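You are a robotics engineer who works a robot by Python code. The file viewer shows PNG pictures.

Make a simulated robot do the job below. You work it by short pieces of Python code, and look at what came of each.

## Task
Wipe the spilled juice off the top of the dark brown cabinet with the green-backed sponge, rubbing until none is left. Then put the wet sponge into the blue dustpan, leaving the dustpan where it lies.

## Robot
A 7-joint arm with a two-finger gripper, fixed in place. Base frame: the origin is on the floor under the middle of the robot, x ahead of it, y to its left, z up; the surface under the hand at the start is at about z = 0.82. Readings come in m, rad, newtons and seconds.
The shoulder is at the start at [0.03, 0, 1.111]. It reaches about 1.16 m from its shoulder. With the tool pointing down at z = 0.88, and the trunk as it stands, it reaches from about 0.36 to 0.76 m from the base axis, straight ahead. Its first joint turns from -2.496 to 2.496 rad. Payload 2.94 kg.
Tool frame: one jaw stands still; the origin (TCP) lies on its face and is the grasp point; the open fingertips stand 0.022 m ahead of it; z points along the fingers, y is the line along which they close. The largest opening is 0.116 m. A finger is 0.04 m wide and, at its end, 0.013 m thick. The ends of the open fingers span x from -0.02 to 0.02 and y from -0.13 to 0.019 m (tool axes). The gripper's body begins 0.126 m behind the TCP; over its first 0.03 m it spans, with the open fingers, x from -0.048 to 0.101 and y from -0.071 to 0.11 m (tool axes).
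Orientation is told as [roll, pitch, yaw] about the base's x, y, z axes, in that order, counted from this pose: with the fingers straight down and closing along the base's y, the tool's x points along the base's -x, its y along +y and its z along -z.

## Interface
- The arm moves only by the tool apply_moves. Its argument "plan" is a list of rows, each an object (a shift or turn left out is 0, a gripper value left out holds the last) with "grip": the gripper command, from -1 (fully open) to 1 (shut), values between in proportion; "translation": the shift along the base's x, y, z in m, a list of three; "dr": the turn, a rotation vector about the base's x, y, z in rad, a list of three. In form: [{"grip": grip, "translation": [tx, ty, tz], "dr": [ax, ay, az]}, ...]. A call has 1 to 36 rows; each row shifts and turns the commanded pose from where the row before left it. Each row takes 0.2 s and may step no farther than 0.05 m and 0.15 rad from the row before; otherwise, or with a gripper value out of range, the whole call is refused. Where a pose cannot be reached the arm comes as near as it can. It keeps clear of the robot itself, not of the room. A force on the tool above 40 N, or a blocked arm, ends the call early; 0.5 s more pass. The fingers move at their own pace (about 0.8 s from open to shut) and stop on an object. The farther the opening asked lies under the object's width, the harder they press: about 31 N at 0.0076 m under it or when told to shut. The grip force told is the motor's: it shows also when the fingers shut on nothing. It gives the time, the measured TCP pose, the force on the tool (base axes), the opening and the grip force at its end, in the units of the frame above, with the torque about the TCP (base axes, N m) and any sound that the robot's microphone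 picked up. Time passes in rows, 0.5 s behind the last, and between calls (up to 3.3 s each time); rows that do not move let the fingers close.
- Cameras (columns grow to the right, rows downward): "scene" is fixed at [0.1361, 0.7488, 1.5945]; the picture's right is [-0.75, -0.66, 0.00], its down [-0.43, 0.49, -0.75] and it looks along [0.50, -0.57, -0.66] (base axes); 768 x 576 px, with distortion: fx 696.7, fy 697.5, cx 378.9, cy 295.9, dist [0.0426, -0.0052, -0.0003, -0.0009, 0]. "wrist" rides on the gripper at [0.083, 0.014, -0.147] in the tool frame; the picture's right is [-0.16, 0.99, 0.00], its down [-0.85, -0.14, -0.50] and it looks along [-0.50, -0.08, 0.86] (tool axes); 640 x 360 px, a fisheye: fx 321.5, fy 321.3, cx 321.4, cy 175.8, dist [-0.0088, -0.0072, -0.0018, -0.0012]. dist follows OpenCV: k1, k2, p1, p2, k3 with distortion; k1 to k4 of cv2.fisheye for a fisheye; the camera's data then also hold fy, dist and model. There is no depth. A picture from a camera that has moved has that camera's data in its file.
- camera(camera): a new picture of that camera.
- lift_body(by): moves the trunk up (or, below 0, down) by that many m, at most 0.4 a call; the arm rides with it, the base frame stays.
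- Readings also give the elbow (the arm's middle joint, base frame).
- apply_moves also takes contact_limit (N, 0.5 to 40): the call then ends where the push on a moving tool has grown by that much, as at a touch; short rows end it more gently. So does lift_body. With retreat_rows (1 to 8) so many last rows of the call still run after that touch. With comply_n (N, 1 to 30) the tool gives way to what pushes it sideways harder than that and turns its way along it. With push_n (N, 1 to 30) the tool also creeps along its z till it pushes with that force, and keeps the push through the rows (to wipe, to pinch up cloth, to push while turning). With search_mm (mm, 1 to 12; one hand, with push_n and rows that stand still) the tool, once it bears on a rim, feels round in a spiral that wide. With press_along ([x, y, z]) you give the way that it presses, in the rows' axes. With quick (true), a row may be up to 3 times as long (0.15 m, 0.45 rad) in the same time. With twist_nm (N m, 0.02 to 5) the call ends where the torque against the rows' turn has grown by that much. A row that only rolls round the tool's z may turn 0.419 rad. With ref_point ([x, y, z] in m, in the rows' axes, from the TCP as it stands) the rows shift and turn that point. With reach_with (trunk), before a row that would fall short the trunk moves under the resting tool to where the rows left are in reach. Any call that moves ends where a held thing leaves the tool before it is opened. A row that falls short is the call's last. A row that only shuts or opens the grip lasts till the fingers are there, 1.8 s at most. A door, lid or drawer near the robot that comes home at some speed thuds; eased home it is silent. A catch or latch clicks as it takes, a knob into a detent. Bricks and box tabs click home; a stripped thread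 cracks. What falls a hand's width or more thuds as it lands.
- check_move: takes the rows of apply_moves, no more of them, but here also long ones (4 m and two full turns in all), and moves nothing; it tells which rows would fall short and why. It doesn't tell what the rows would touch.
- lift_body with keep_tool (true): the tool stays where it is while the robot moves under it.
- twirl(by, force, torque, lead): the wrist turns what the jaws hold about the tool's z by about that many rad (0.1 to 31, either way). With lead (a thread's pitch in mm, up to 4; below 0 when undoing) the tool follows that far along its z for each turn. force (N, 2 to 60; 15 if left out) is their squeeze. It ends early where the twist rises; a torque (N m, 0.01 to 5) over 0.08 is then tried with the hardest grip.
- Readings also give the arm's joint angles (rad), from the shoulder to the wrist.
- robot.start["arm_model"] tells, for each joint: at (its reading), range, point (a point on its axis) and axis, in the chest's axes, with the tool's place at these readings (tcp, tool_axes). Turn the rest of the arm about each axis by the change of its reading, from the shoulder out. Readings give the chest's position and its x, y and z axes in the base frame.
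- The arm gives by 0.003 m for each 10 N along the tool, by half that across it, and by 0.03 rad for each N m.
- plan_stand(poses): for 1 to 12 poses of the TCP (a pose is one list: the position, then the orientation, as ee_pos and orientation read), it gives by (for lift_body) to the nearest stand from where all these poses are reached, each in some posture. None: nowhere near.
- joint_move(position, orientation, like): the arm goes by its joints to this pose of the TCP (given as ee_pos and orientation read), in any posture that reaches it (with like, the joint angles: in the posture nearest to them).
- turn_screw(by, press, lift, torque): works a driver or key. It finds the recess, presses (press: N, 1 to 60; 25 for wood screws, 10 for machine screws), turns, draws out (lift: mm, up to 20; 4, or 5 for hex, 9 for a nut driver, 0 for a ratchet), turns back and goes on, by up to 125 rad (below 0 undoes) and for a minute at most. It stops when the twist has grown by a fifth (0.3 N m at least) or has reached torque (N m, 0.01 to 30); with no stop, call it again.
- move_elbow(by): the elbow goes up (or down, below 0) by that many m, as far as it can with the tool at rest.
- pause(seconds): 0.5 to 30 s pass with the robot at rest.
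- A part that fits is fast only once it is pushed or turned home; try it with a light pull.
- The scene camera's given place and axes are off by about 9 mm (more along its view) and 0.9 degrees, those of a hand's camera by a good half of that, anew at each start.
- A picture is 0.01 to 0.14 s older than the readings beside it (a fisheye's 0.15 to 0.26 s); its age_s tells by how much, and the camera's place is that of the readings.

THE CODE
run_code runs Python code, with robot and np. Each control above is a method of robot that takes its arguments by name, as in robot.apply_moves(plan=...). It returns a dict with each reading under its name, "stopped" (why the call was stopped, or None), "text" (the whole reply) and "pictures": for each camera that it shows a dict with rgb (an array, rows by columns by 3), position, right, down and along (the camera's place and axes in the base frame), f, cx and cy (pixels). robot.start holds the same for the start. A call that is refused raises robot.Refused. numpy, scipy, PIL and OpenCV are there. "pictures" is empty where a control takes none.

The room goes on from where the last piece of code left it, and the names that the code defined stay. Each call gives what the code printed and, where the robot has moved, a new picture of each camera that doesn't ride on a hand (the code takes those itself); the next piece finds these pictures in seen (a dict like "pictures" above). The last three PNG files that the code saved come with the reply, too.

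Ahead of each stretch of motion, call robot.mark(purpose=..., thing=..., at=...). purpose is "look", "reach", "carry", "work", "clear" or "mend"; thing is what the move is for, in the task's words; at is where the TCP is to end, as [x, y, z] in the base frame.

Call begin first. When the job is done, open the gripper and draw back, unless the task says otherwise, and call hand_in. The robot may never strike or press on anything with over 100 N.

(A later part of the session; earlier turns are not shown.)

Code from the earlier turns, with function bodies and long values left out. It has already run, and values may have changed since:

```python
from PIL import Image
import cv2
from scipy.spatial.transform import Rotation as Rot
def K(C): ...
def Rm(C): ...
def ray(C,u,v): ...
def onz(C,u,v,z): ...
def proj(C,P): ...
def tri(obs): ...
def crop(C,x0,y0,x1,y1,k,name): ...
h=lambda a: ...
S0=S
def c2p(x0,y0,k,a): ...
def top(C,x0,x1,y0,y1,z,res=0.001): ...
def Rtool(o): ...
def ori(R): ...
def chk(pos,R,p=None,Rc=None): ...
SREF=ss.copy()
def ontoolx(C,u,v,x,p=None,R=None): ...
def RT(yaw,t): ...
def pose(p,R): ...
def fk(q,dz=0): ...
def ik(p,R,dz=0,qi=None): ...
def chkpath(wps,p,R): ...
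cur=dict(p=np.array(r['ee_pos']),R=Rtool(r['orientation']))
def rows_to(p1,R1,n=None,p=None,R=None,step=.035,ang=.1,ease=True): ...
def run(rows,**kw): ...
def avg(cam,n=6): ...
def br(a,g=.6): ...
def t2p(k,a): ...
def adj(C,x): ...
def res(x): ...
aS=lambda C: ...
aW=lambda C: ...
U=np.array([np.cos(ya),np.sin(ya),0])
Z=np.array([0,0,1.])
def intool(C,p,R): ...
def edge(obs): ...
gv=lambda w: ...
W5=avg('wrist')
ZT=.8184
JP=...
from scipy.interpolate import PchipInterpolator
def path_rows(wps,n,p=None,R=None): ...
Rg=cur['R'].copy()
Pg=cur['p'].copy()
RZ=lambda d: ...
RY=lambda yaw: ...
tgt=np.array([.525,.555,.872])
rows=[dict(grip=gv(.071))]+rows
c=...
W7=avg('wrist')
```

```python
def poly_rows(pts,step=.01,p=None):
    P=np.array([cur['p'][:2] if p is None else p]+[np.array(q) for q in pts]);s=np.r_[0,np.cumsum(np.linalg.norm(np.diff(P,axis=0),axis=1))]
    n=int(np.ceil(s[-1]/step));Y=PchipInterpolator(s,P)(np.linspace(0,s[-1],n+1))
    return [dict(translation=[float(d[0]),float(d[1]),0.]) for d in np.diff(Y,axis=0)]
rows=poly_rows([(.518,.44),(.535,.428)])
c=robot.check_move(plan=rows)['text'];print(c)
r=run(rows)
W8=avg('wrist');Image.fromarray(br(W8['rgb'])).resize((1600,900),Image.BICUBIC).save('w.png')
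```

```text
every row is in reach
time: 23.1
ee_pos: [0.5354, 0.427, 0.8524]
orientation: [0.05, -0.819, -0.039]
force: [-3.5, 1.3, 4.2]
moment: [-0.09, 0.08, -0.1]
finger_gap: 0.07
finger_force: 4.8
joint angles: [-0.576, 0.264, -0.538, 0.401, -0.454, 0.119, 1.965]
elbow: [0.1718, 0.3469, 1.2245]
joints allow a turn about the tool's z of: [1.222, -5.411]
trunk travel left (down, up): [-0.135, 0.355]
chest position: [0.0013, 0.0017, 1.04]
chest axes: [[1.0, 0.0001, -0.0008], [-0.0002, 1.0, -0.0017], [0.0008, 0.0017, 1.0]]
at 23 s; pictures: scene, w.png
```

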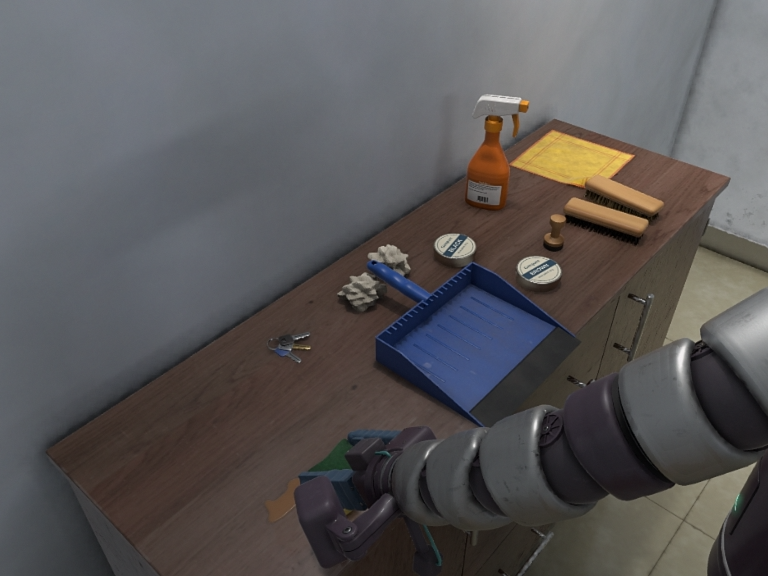

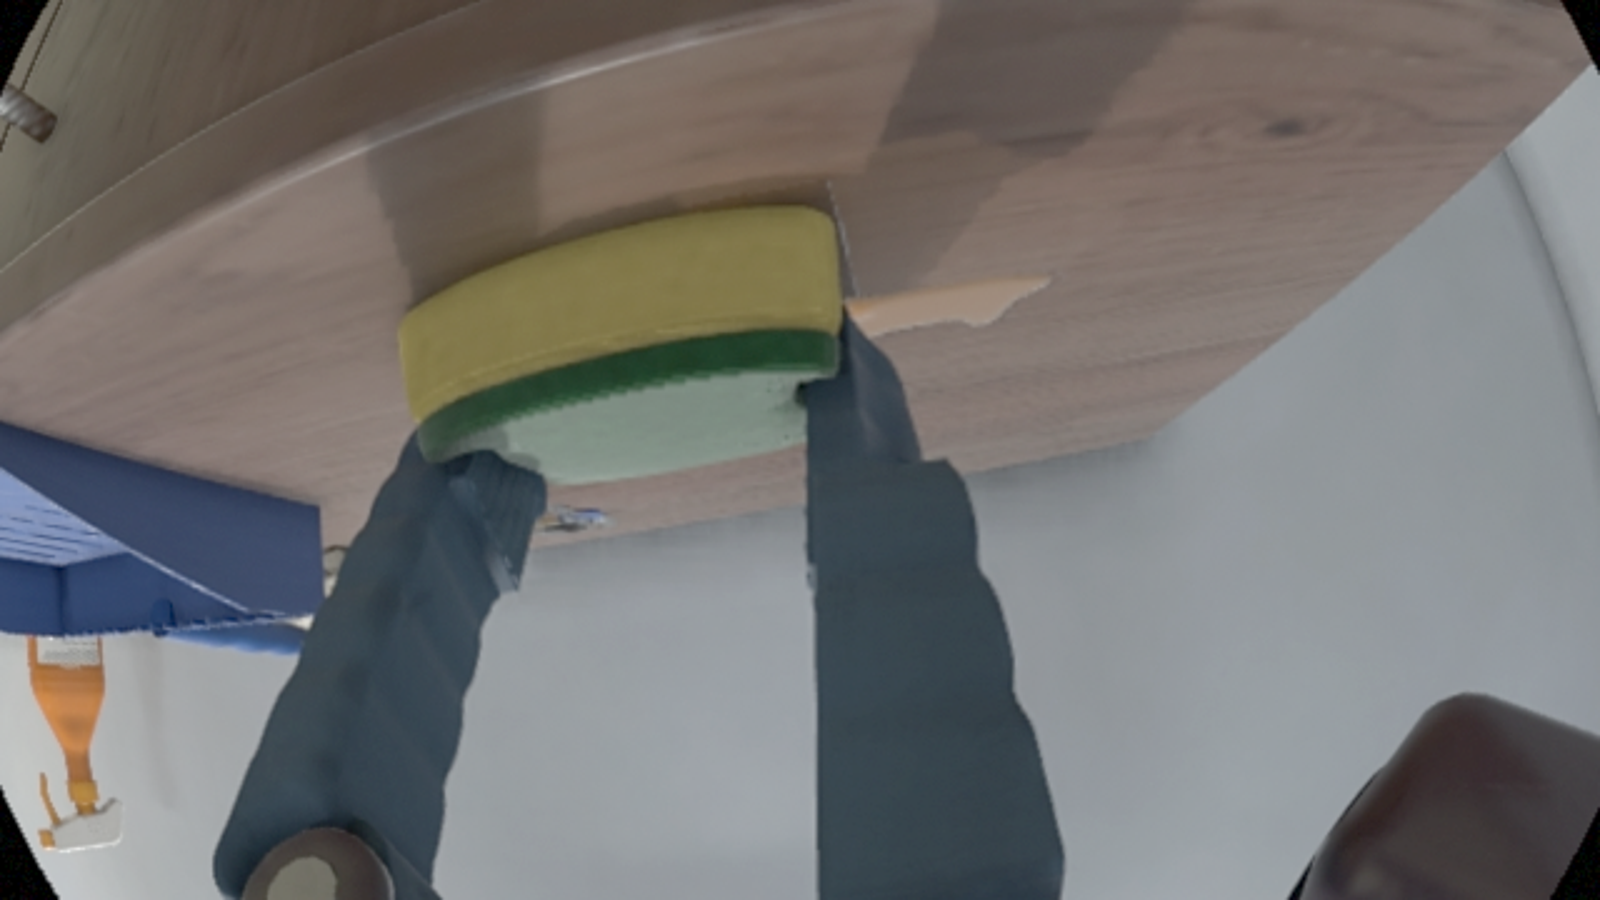

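```python
S8=avg('scene')
for a in [(828,182),(855,295),(1050,280),(980,327),(865,337)]: print(onz(aW(W8),*c2p(0,0,2.5,a),ZT))
rows=poly_rows([(.560,.428),(.568,.445),(.568,.54),(.553,.556)])
c=robot.check_move(plan=rows)['text'];print(c)
robot.mark(purpose='work',thing='spilled juice',at=[.553,.556,.852])
r=run(rows)
W9=avg('wrist');Image.fromarray(br(W9['rgb'])).resize((1600,900),Image.BICUBIC).save('w.png')
crop(S8,240,440,420,576,6,'s.png')
```

```text
[0.4889 0.4402 0.8184]
[0.5425 0.4416 0.8184]
[0.5552 0.4919 0.8184]
[0.5825 0.4756 0.8184]
[0.5732 0.4425 0.8184]
every row is in reach
time: 26.9
ee_pos: [0.554, 0.555, 0.8537]
orientation: [0.041, -0.826, -0.032]
force: [1.8, -1.7, 3.5]
moment: [-0.17, -0.02, 0.11]
finger_gap: 0.0708
finger_force: 6.5
joint angles: [-0.457, 0.4, -0.487, 0.185, -0.623, 0.325, 1.773]
elbow: [0.2431, 0.374, 1.1847]
joints allow a turn about the tool's z of: [1.222, -4.887]
trunk travel left (down, up): [-0.135, 0.355]
chest position: [0.0023, 0.0026, 1.0398]
chest axes: [[1.0, -0.0001, -0.0014], [0.0001, 1.0, -0.0018], [0.0014, 0.0018, 1.0]]
at 27 s; pictures: scene, w.png, s.png
```

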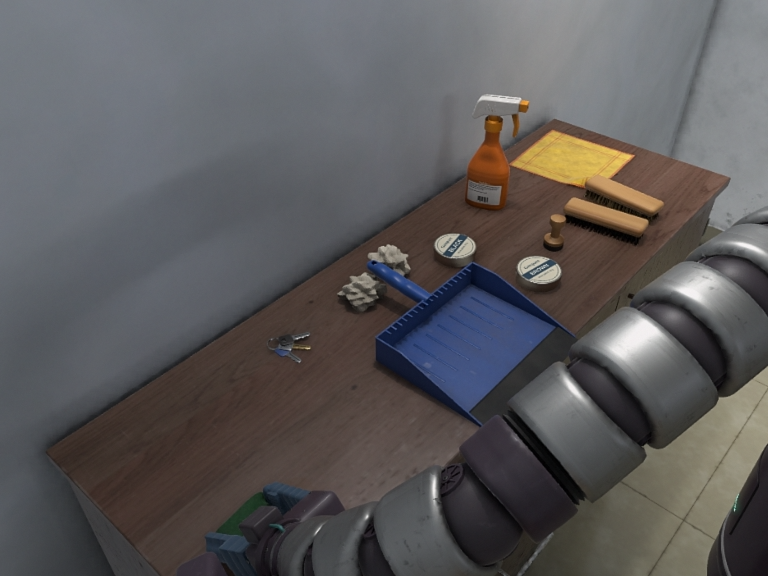

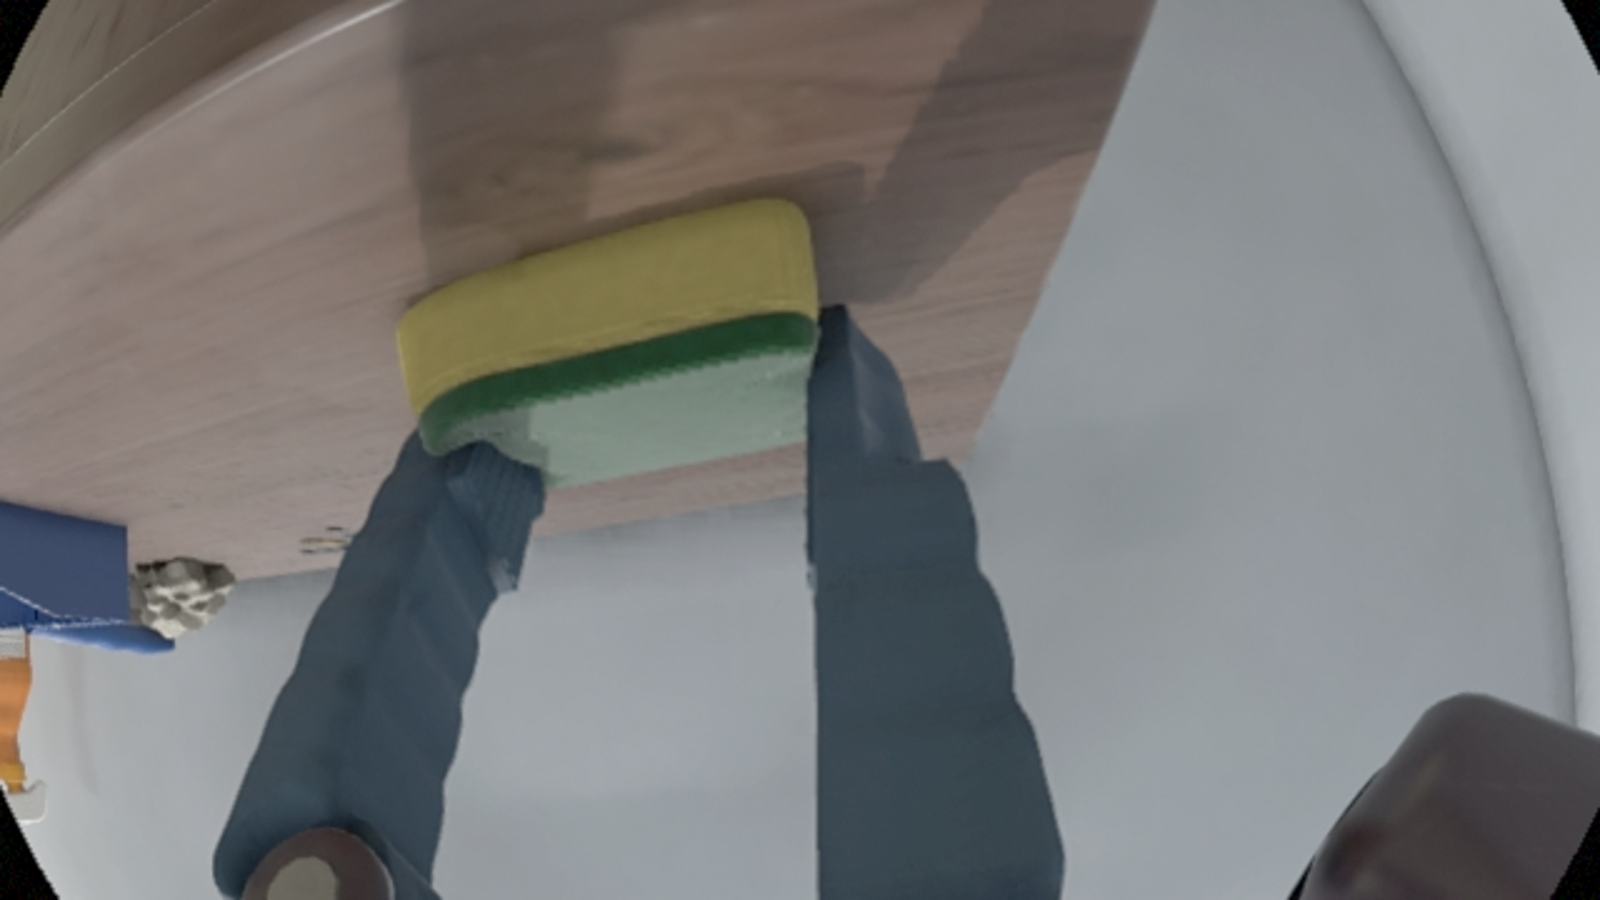

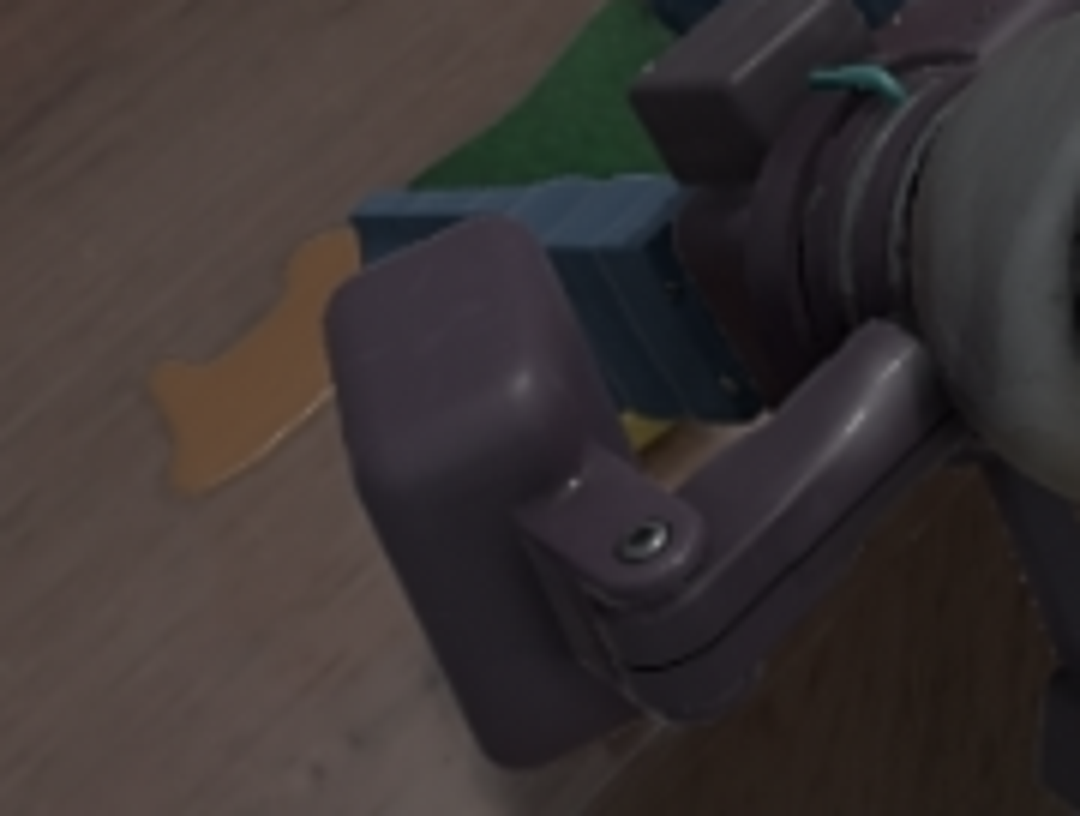

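```python
W9=avg('wrist',16);S9=avg('scene',12)
def enh(a,lo=1,hi=99):
    l,h_=np.percentile(a,[lo,hi]);return np.clip((a-l)/(h_-l)*255,0,255).astype(np.uint8)
def view(C,box,k,name,outline=True):
    x0,y0,x1,y1=box
    im=cv2.resize(enh(C['f32'][y0:y1,x0:x1]),None,fx=k,fy=k,interpolation=cv2.INTER_CUBIC)
    if outline:
        for uv in proj(C,JP): cv2.circle(im,tuple(int(v) for v in (uv-[x0,y0]+.5)*k),2,(0,255,255),-1)
    Image.fromarray(im).save(name)
view(aW(W9),(0,30,300,240),5,'w.png');view(aS(S9),(200,400,460,576),5,'s.png')
```

```text
at 27 s; pictures: w.png, s.png
```

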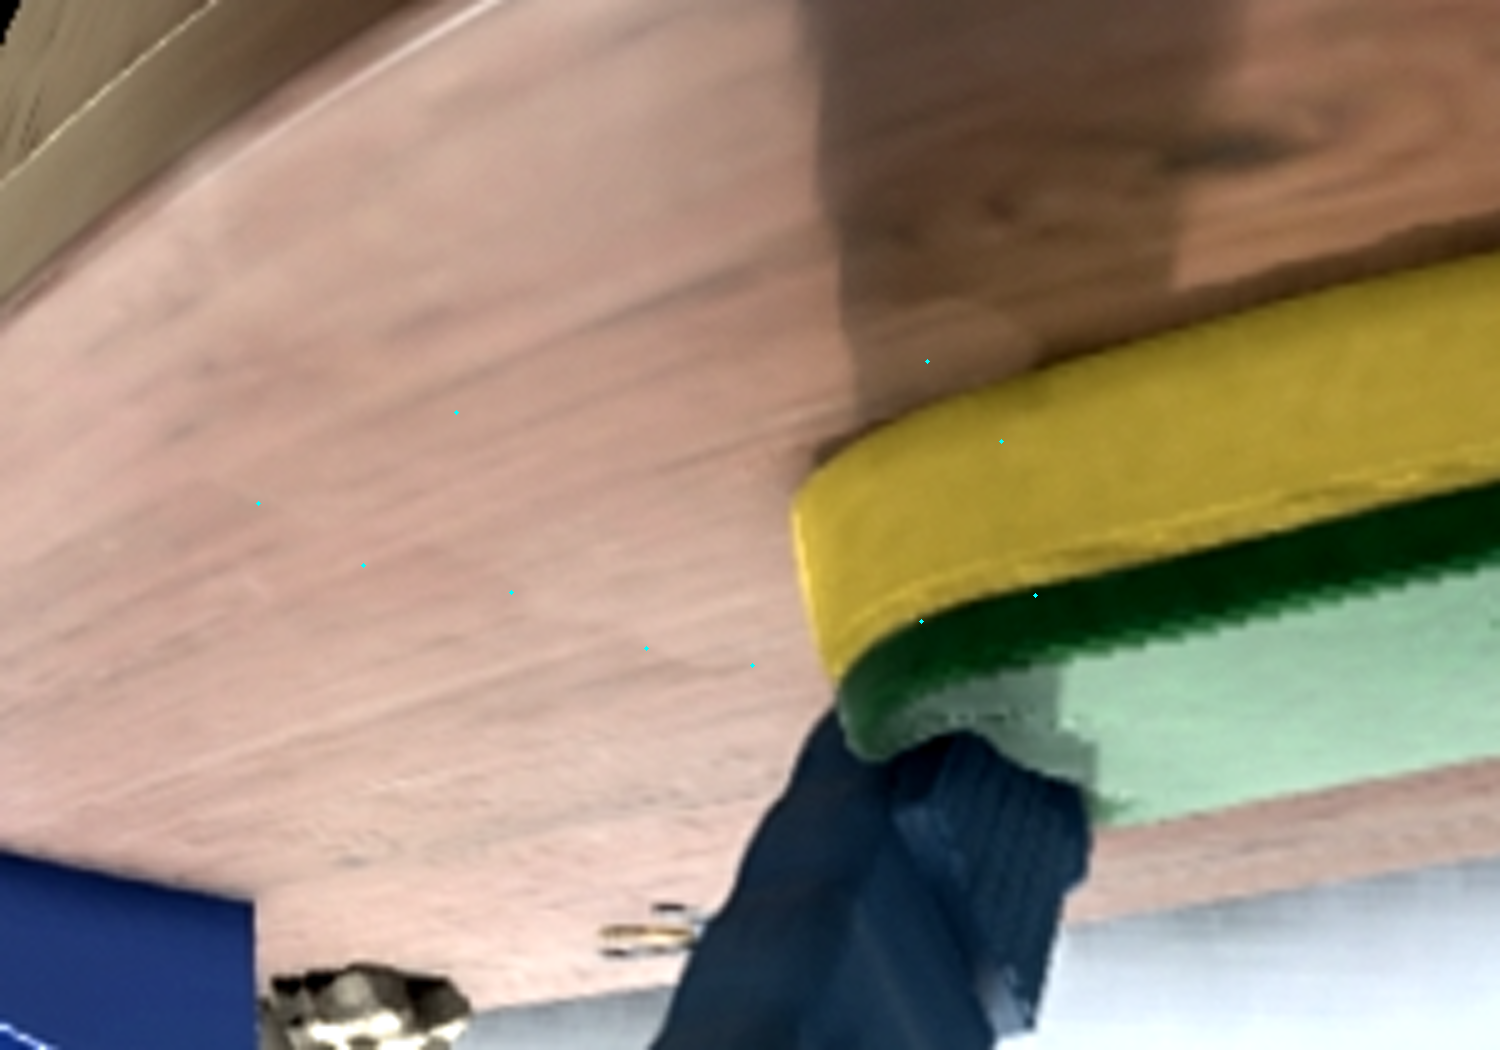

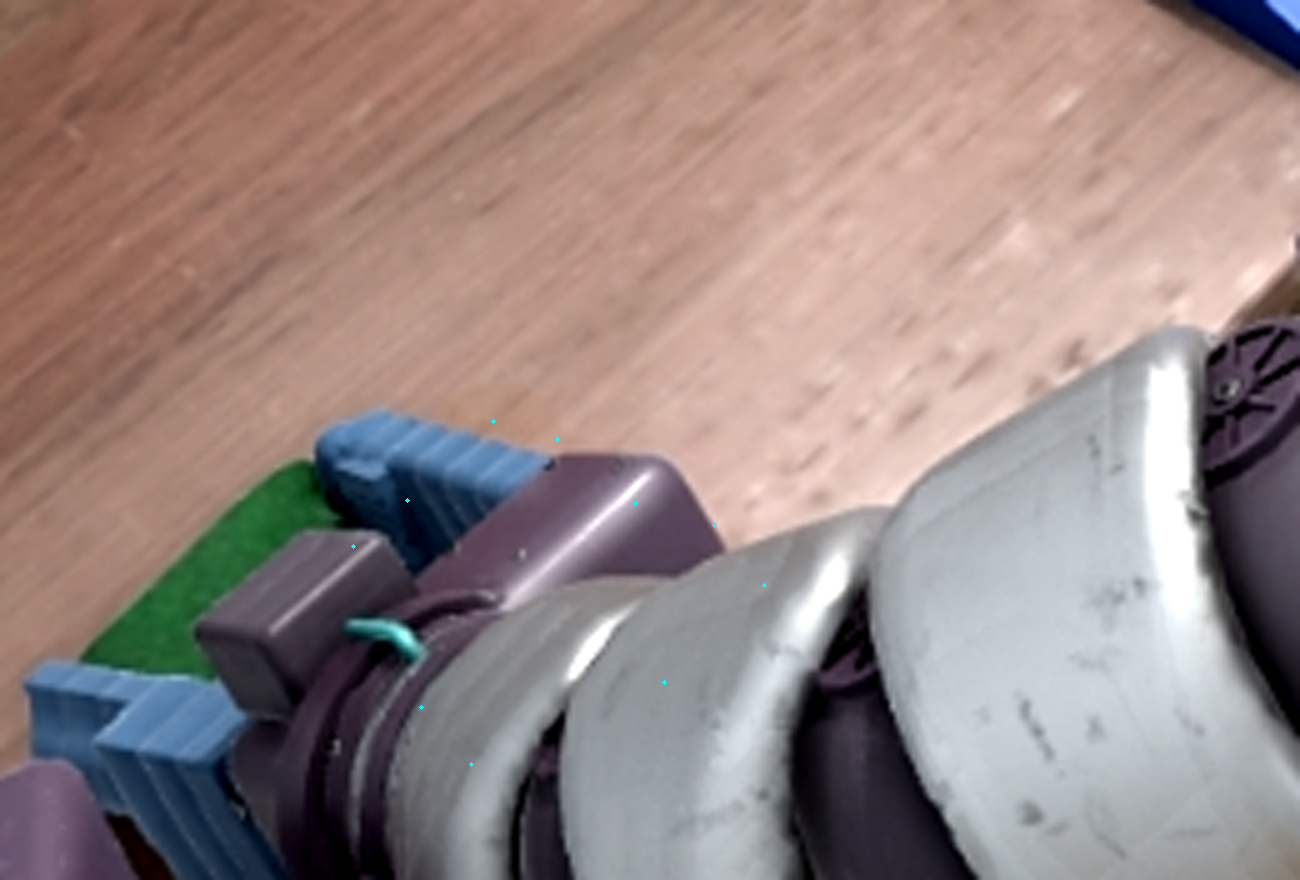

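```python
pts=[(.525,.562),(.511,.545),(.511,.435),(.527,.42),(.543,.435),(.543,.545),(.559,.56),(.575,.545),(.575,.435),(.562,.418)]
rows=poly_rows(pts,step=.015);rows[0]['translation'][2]=-.0007
c=robot.check_move(plan=rows)['text'];print(len(rows),c)
if c.startswith('every'):
    robot.mark(purpose='work',thing='spilled juice',at=[.562,.418,.852])
    r=run(rows)
    W10=avg('wrist',16);S10=avg('scene',12)
    view(aW(W10),(130,0,560,230),4,'w.png');view(aS(S10),(200,400,460,576),5,'s.png')
```

```text
33 every row is in reach
time: 34.0
ee_pos: [0.5631, 0.4174, 0.852]
orientation: [0.055, -0.82, -0.038]
force: [-0.4, 1.9, 3.0]
moment: [-0.1, -0.03, -0.02]
finger_gap: 0.0722
finger_force: 4.7
joint angles: [-0.501, 0.269, -0.538, 0.389, -0.483, 0.113, 1.939]
elbow: [0.1973, 0.3397, 1.222]
joints allow a turn about the tool's z of: [1.222, -5.411]
trunk travel left (down, up): [-0.135, 0.355]
chest position: [0.002, 0.0025, 1.0398]
chest axes: [[1.0, -0.0002, -0.0012], [0.0002, 1.0, -0.0017], [0.0012, 0.0017, 1.0]]
at 34 s; pictures: scene, w.png, s.png
```

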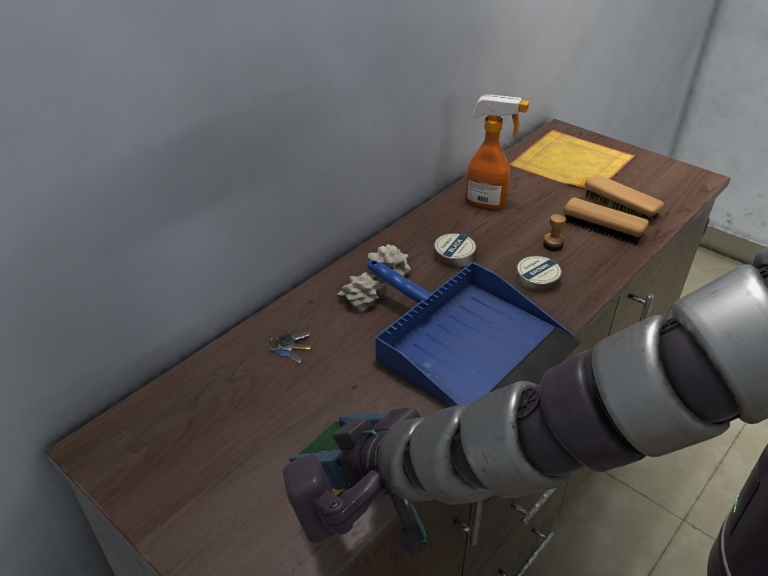

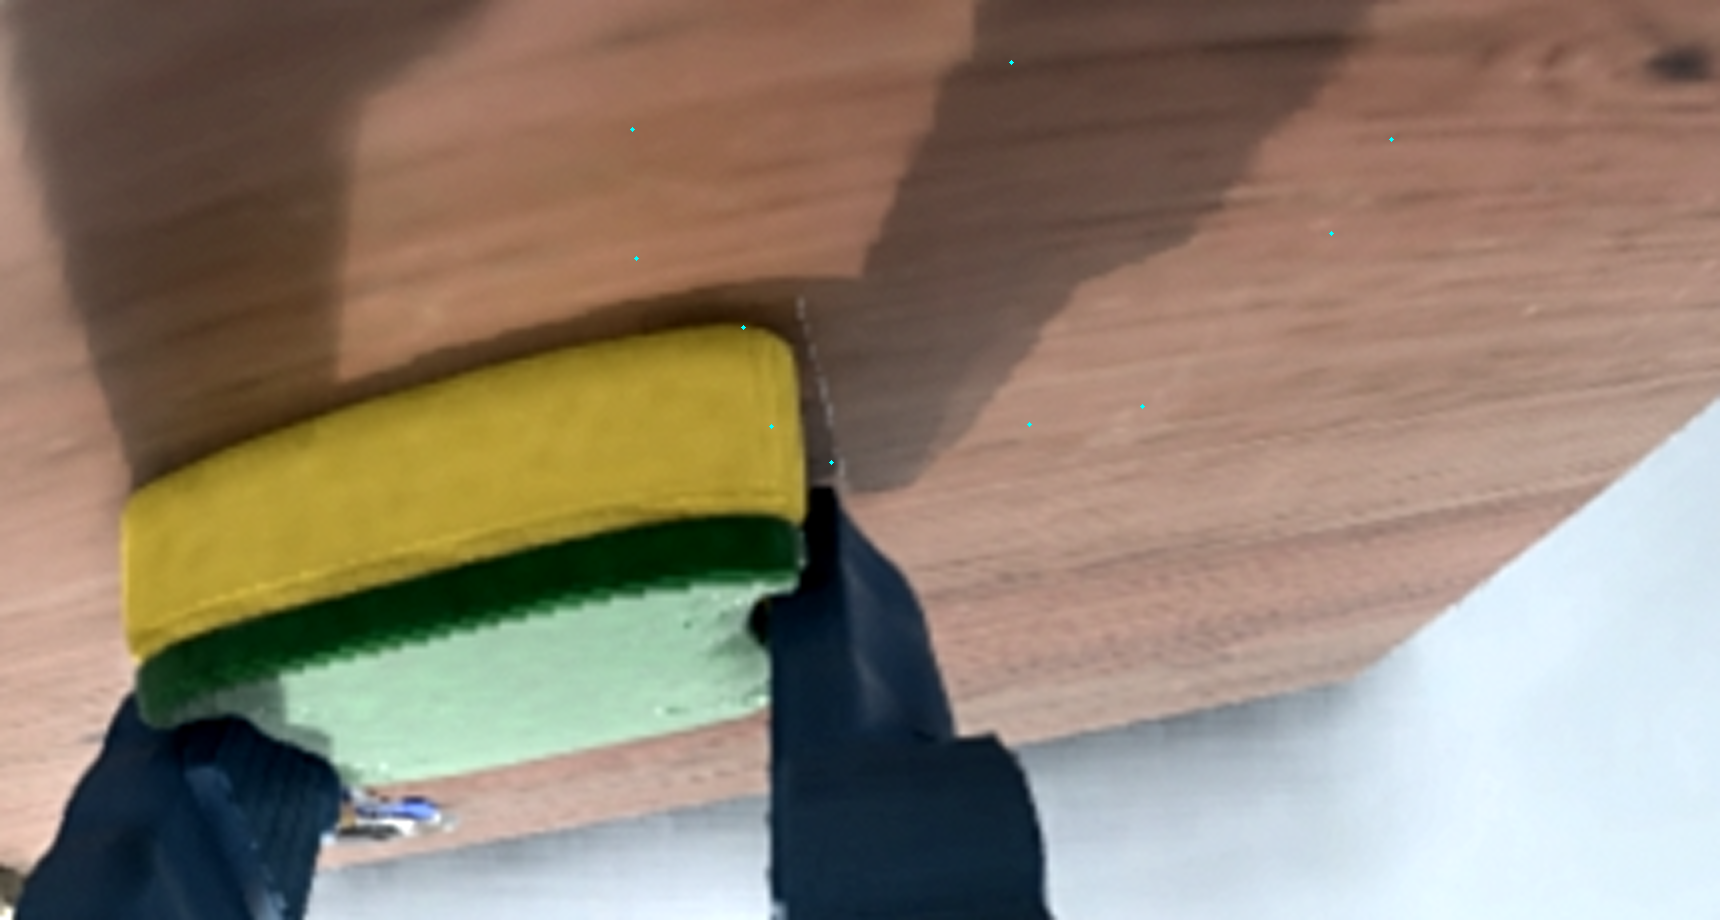

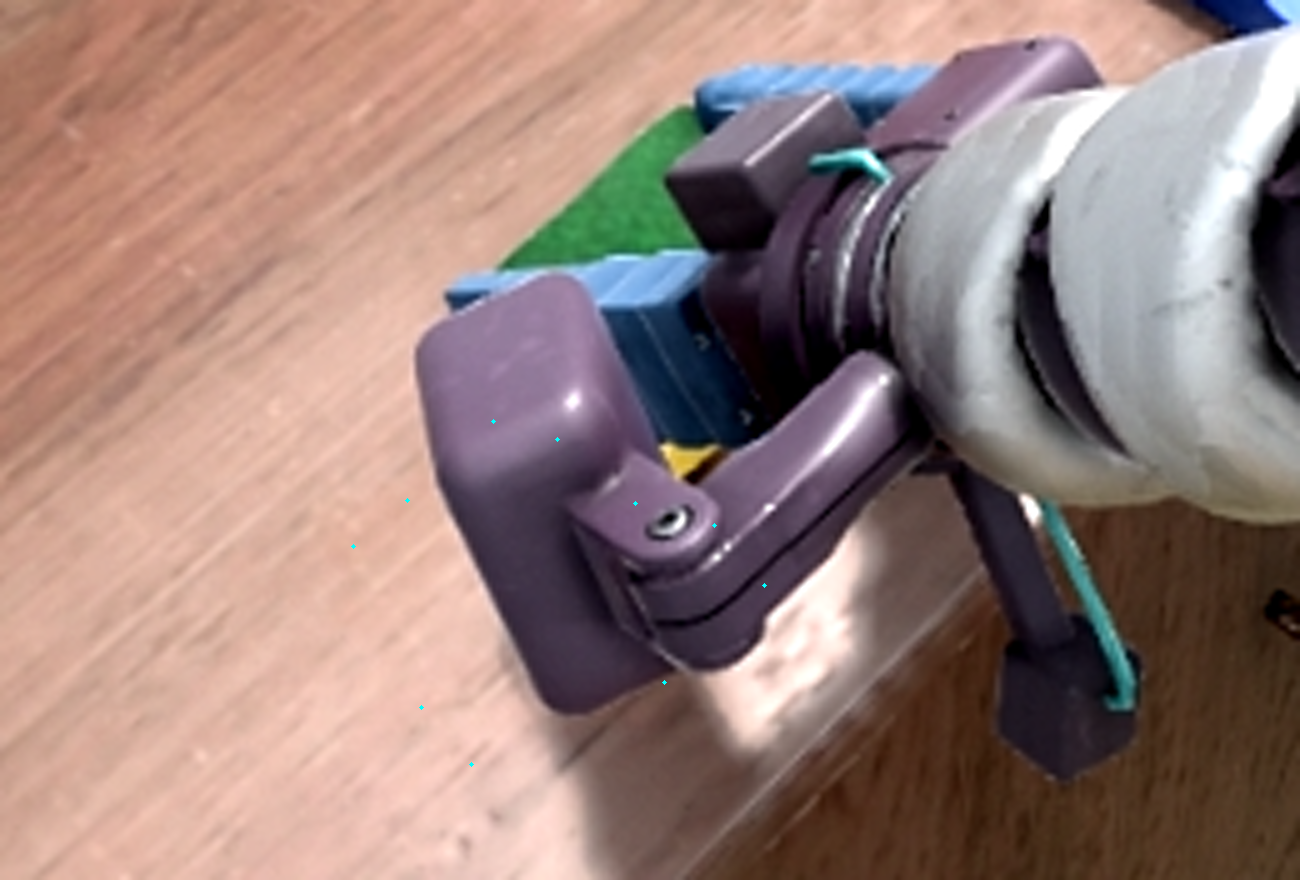

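```python
def topf(C,res=.0005,box=(.44,.64,.35,.57)):
    D=dict(C);D['rgb']=C['f32'].astype(np.float32);return top(D,*box,ZT,res)
def chroma(C,sig=3):
    T=topf(C);B=cv2.GaussianBlur(T,(0,0),sig)+1
    c=(B[...,1]-B[...,2])/B.sum(-1);m=np.median(c[T.sum(-1)>30])
    im=cv2.applyColorMap(np.clip((c-m)/.02*127+128,0,255).astype(np.uint8),cv2.COLORMAP_VIRIDIS)[...,::-1].copy()
    for P in JP: cv2.circle(im,(int((.57-P[1])/.0005),int((.64-P[0])/.0005)),2,(255,0,0),-1)
    return np.vstack([enh(T,5,99),im])
Image.fromarray(np.hstack([chroma(aW(W9)),chroma(aS(S9)),chroma(aW(W10)),chroma(aS(S10))])).save('c.png')
```

```text
at 34 s; pictures: c.png
```

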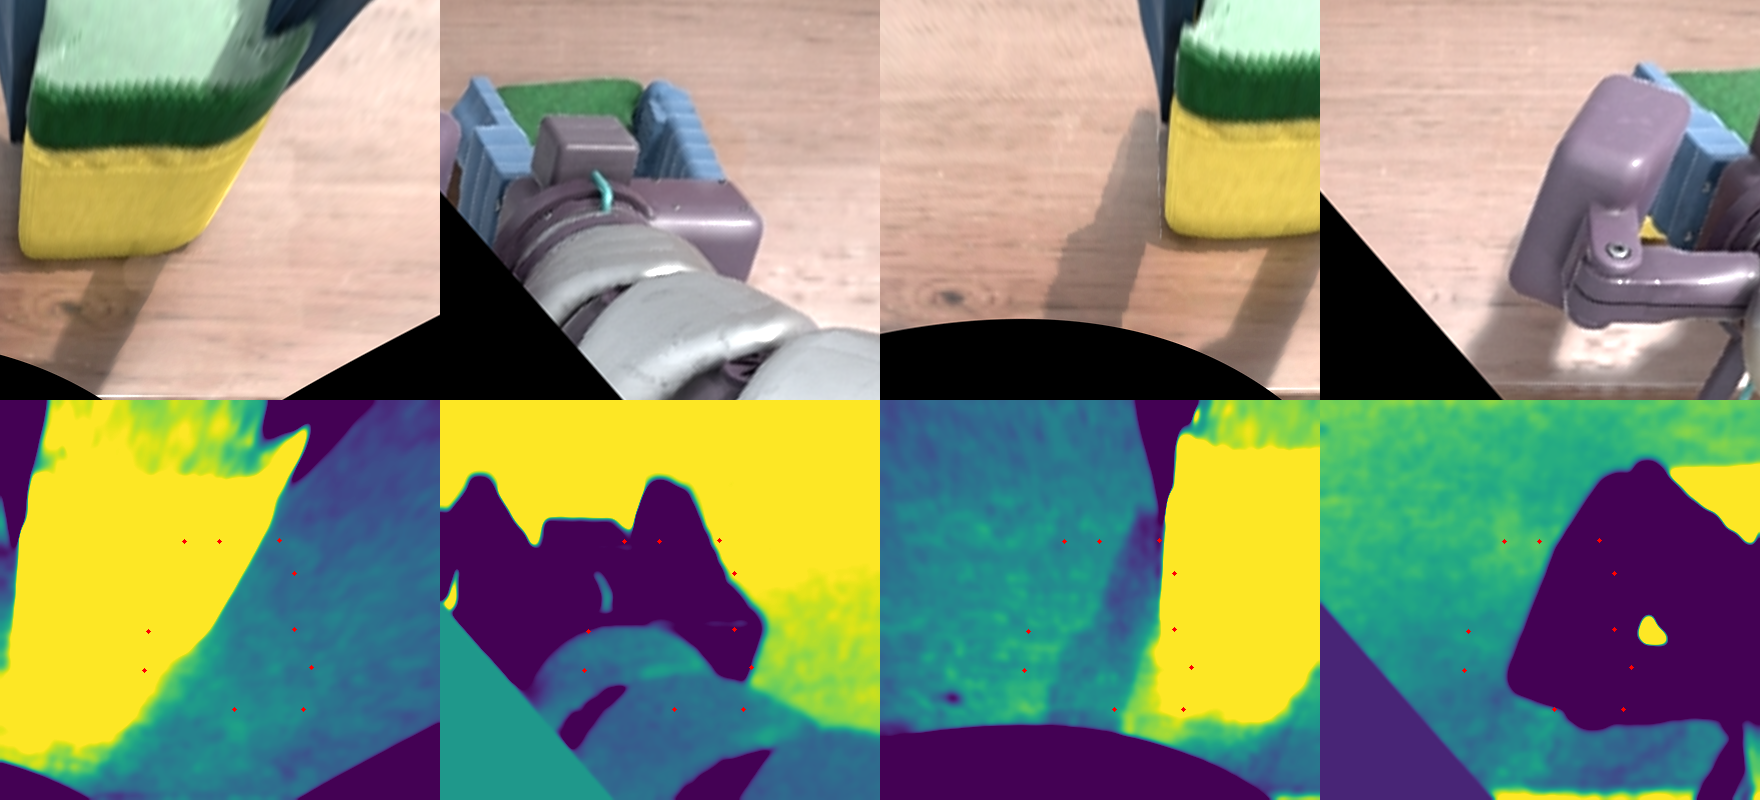

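```python
S10=avg('scene',40);W10=avg('wrist',30)
SR=dict(S0);SR['f32']=SREF
def chroma2(C,box=(.46,.63,.40,.55),ref=(.52,.60,.49,.53),res=.0004,sig=4,rng=.012):
    T=topf(C,res,box);B=cv2.GaussianBlur(T,(0,0),sig)+1
    sl=(slice(int((box[1]-ref[1])/res),int((box[1]-ref[0])/res)),slice(int((box[3]-ref[3])/res),int((box[3]-ref[2])/res)))
    c=(B[...,0]*.5+B[...,1]*.5-B[...,2])/B.sum(-1);m=np.median(c[sl])
    im=cv2.applyColorMap(np.clip((c-m)/rng*127+128,0,255).astype(np.uint8),cv2.COLORMAP_VIRIDIS)[...,::-1].copy()
    for P in JP: cv2.circle(im,(int((box[3]-P[1])/res),int((box[1]-P[0])/res)),2,(255,0,0),-1)
    mu=T[sl].reshape(-1,3).mean(0)
    return np.vstack([np.clip((T/mu-1)*600+128,0,255).astype(np.uint8),im])
Image.fromarray(np.hstack([chroma2(aS(SR),rng=.02),chroma2(aS(S8),rng=.02),chroma2(aS(S10),rng=.02),chroma2(aW(W10),rng=.02)])).save('c.png')
```

```text
at 34 s; pictures: c.png
```

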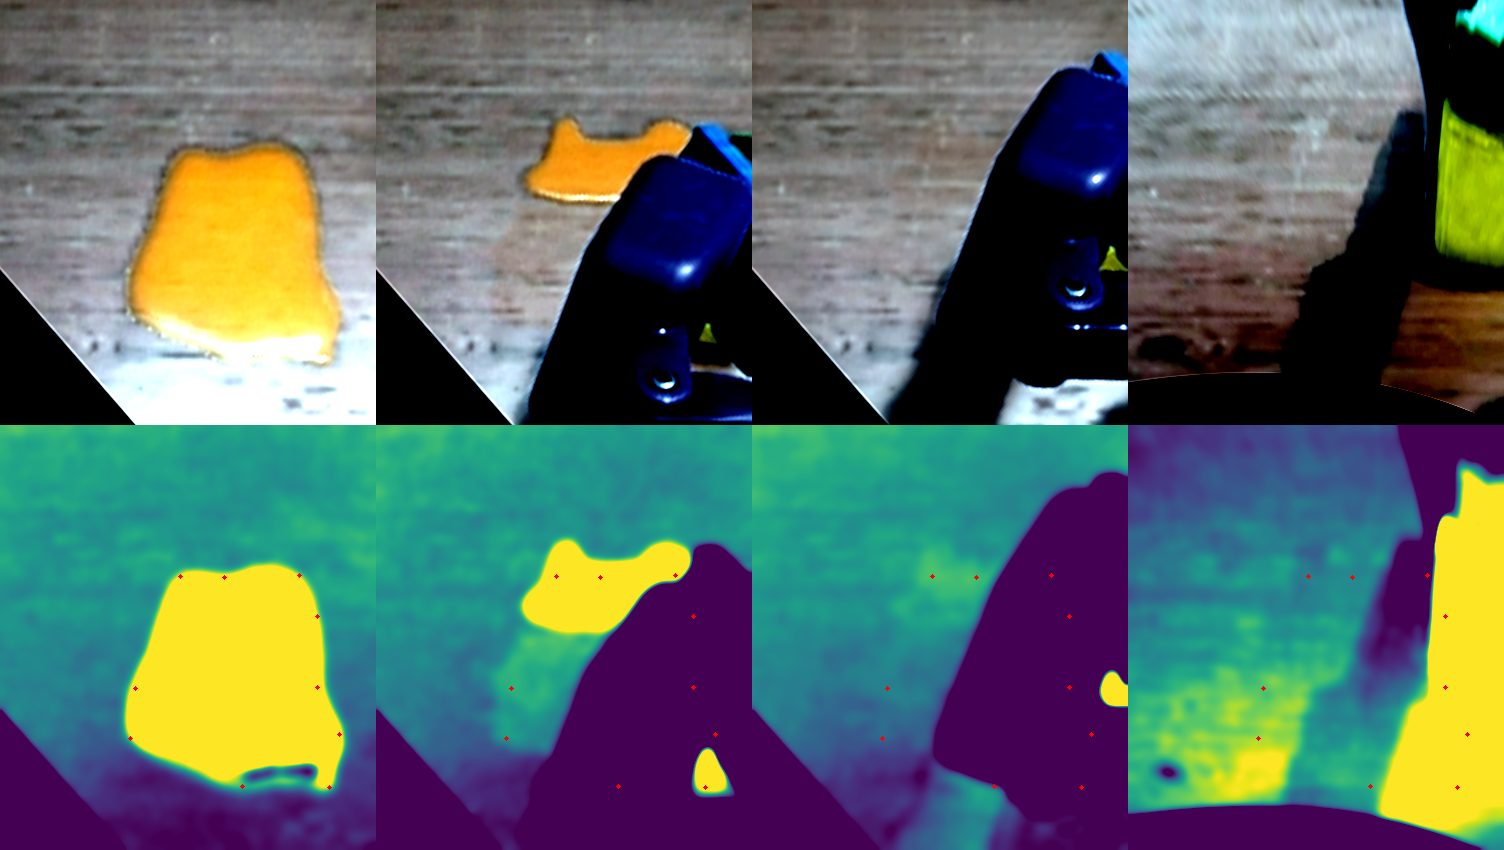

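```python
def rub(xs,ylo=.42,yhi=.552,n=6,dz=0):
    P=[cur['p'][:2].copy()];up=P[0][1]<.48
    for x in xs:
        a=P[-1].copy();y=yhi if up else ylo;up=not up
        for i in range(1,n+1):
            P.append(np.array([a[0]+(x-a[0])*min(1,i/2),a[1]+(y-a[1])*(1-np.cos(np.pi*i/n))/2]))
    rows=[dict(translation=[float(d[0]),float(d[1]),0.]) for d in np.diff(P,axis=0)];rows[0]['translation'][2]=dz
    return rows
rows=rub([.58,.578,.572,.556,.53,.512],ylo=.415,yhi=.555,dz=-.001)
c=robot.check_move(plan=rows)['text'];print(len(rows),c)
if c.startswith('every'):
    robot.mark(purpose='work',thing='spilled juice',at=[.512,.415,.851])
    r=run(rows)
    W11=avg('wrist',16);S11=avg('scene',40)
    view(aW(W11),(130,0,560,230),4,'w.png')
    Image.fromarray(np.hstack([chroma2(aS(SR),rng=.02),chroma2(aS(S10),rng=.02),chroma2(aS(S11),rng=.02),chroma2(aW(W11),rng=.02)])).save('c.png')
```

```text
36 every row is in reach
time: 41.6
ee_pos: [0.5106, 0.4161, 0.852]
orientation: [0.056, -0.821, -0.035]
force: [0.7, 1.0, 2.0]
moment: [-0.05, 0.09, -0.08]
finger_gap: 0.0719
finger_force: 5.5
joint angles: [-0.66, 0.255, -0.55, 0.436, -0.469, 0.093, 2.066]
elbow: [0.1445, 0.3496, 1.2299]
joints allow a turn about the tool's z of: [1.222, -5.585]
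trunk travel left (down, up): [-0.135, 0.355]
chest position: [0.0011, 0.0014, 1.0498]
chest axes: [[1.0, -0.0002, -0.001], [0.0002, 1.0, -0.0018], [0.001, 0.0018, 1.0]]
at 42 s; pictures: scene, w.png, c.png
```

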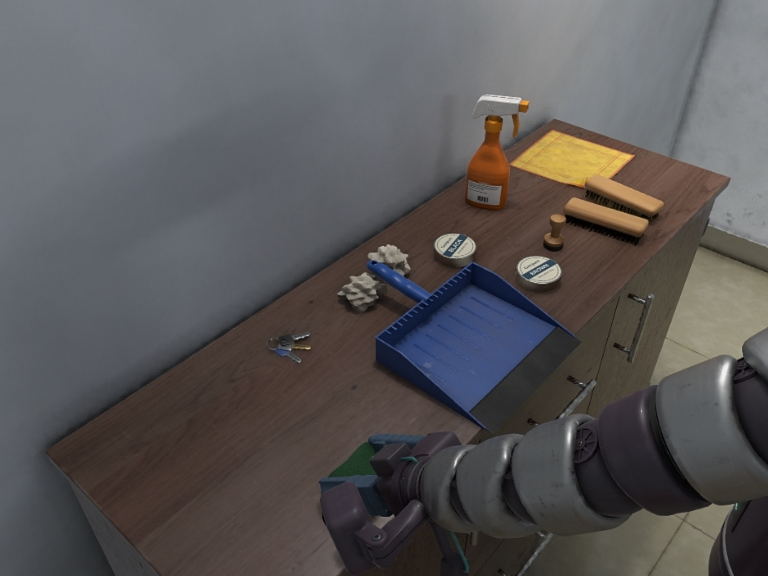

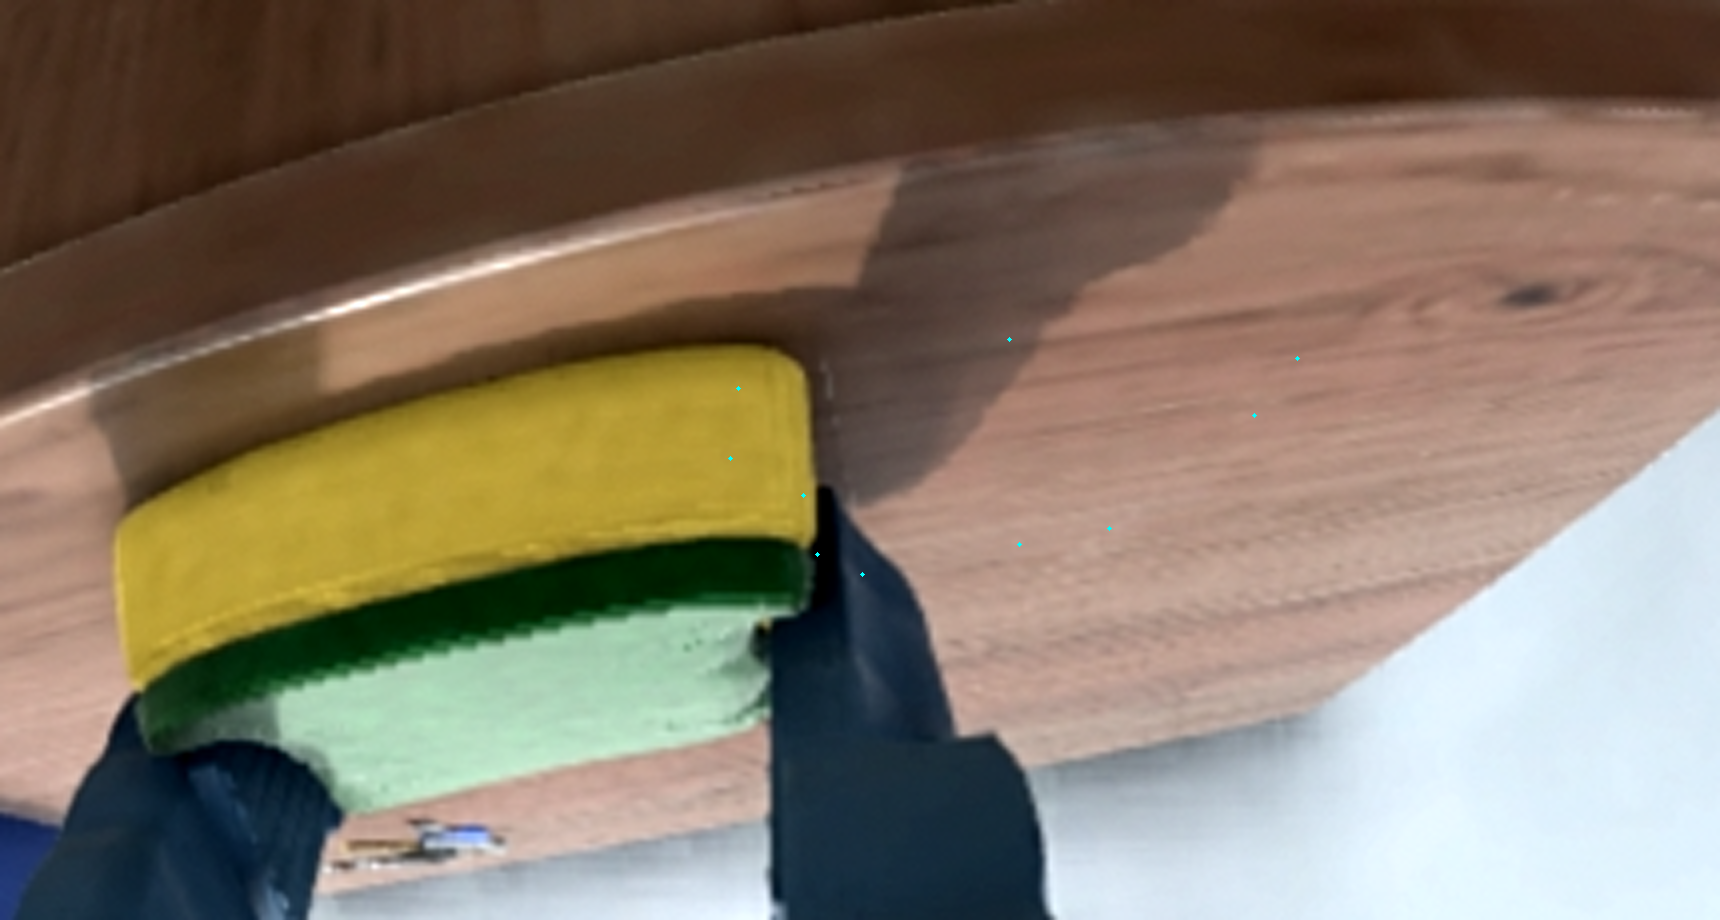

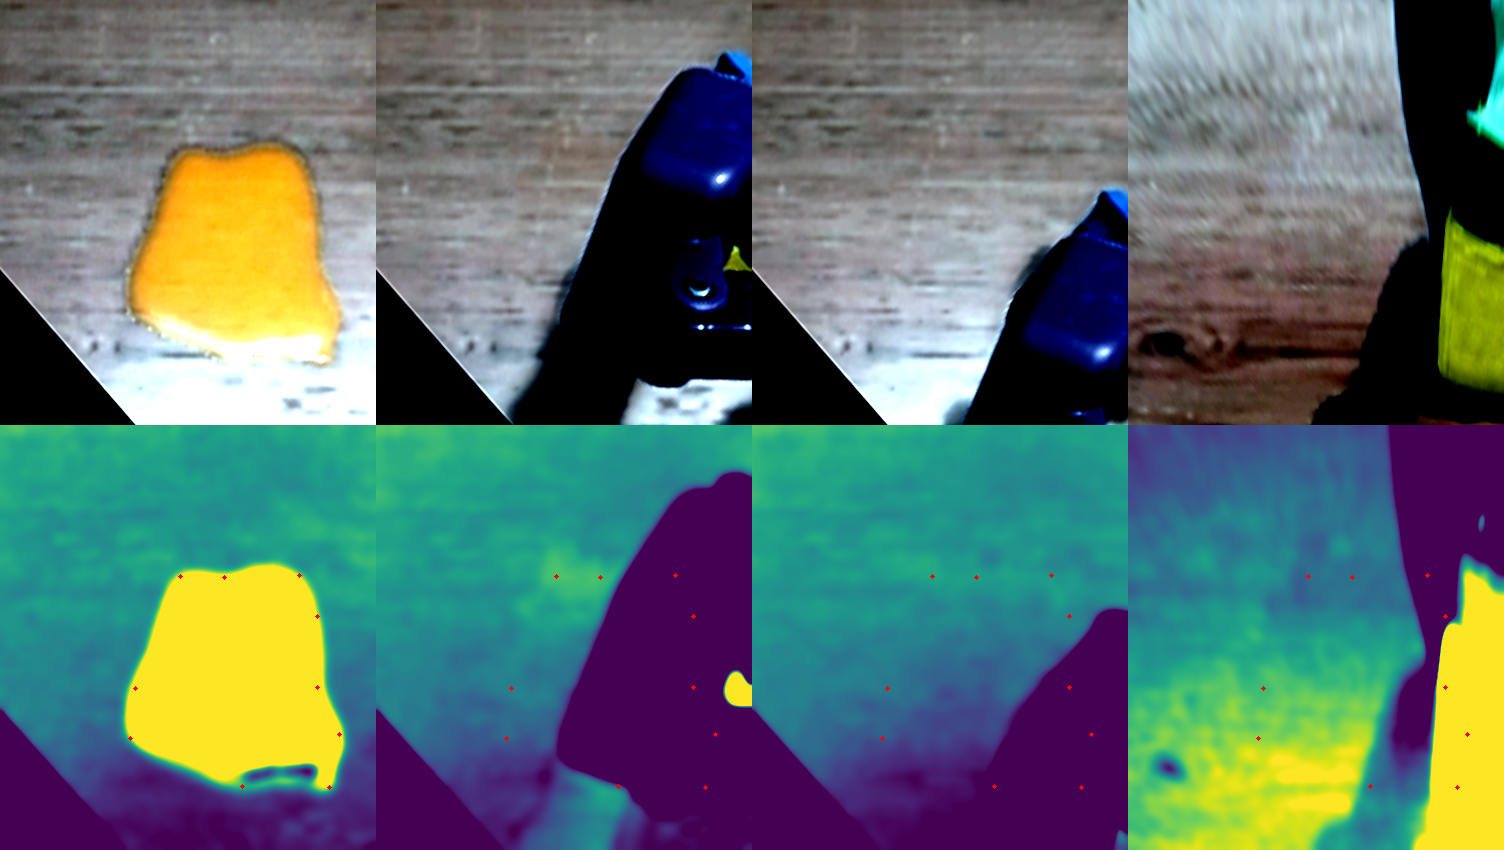

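```python
rows=rub([.503,.505],ylo=.412,yhi=.545,dz=-.0008)
c=robot.check_move(plan=rows)['text'];print(len(rows),c)
if c.startswith('every'):
    robot.mark(purpose='work',thing='spilled juice',at=[.505,.412,.851])
    r=run(rows)
    W12=avg('wrist',16);view(aW(W12),(130,0,560,230),4,'w.png')
    for yp in (0,-10,-15,-20,-30):
        tg=np.array([.56,.08,0])+RZ(yp)@[.008,.037,0]
        rows=path_rows([(cur['p']+[.003,-.01,.04],RY(0)),(np.array([.53,.32,.93]),RY(yp*.4)),(np.array([.565,.18,.935]),RY(yp*.9)),(tg+[0,.005,.905],RY(yp)),(tg+[0,0,.858],RY(yp))],18)
        print(yp,tg,robot.check_move(plan=rows)['text'])
```

```text
12 every row is in reach
time: 44.3
ee_pos: [0.5041, 0.4139, 0.851]
orientation: [0.059, -0.82, -0.039]
force: [0.0, 3.2, 4.5]
moment: [-0.06, 0.05, -0.02]
finger_gap: 0.0719
finger_force: 4.9
joint angles: [-0.679, 0.257, -0.55, 0.443, -0.499, 0.089, 2.115]
elbow: [0.1409, 0.3524, 1.2257]
joints allow a turn about the tool's z of: [1.222, -5.585]
trunk travel left (down, up): [-0.143, 0.347]
chest position: [0.0009, 0.0015, 1.0501]
chest axes: [[1.0, 0.0, -0.0009], [0.0, 1.0, -0.0018], [0.0009, 0.0018, 1.0]]
0 [0.568 0.117 0.   ] would fall short: row 15, 17 (row 15: joint 4, 7 at its end (1 is at the shoulder); short by 0.022 m and 0.0 rad; the last pose is in reach with the trunk moved by -0.1 m; with reach_with the robot looks for a place from which the rows are in reach)
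-10 [0.5743 0.115  0.    ] every row is in reach
-15 [0.5773 0.1137 0.    ] every row is in reach
-20 [0.5802 0.112  0.    ] every row is in reach
-30 [0.5854 0.108  0.    ] every row is in reach
at 44 s; pictures: scene, w.png
```

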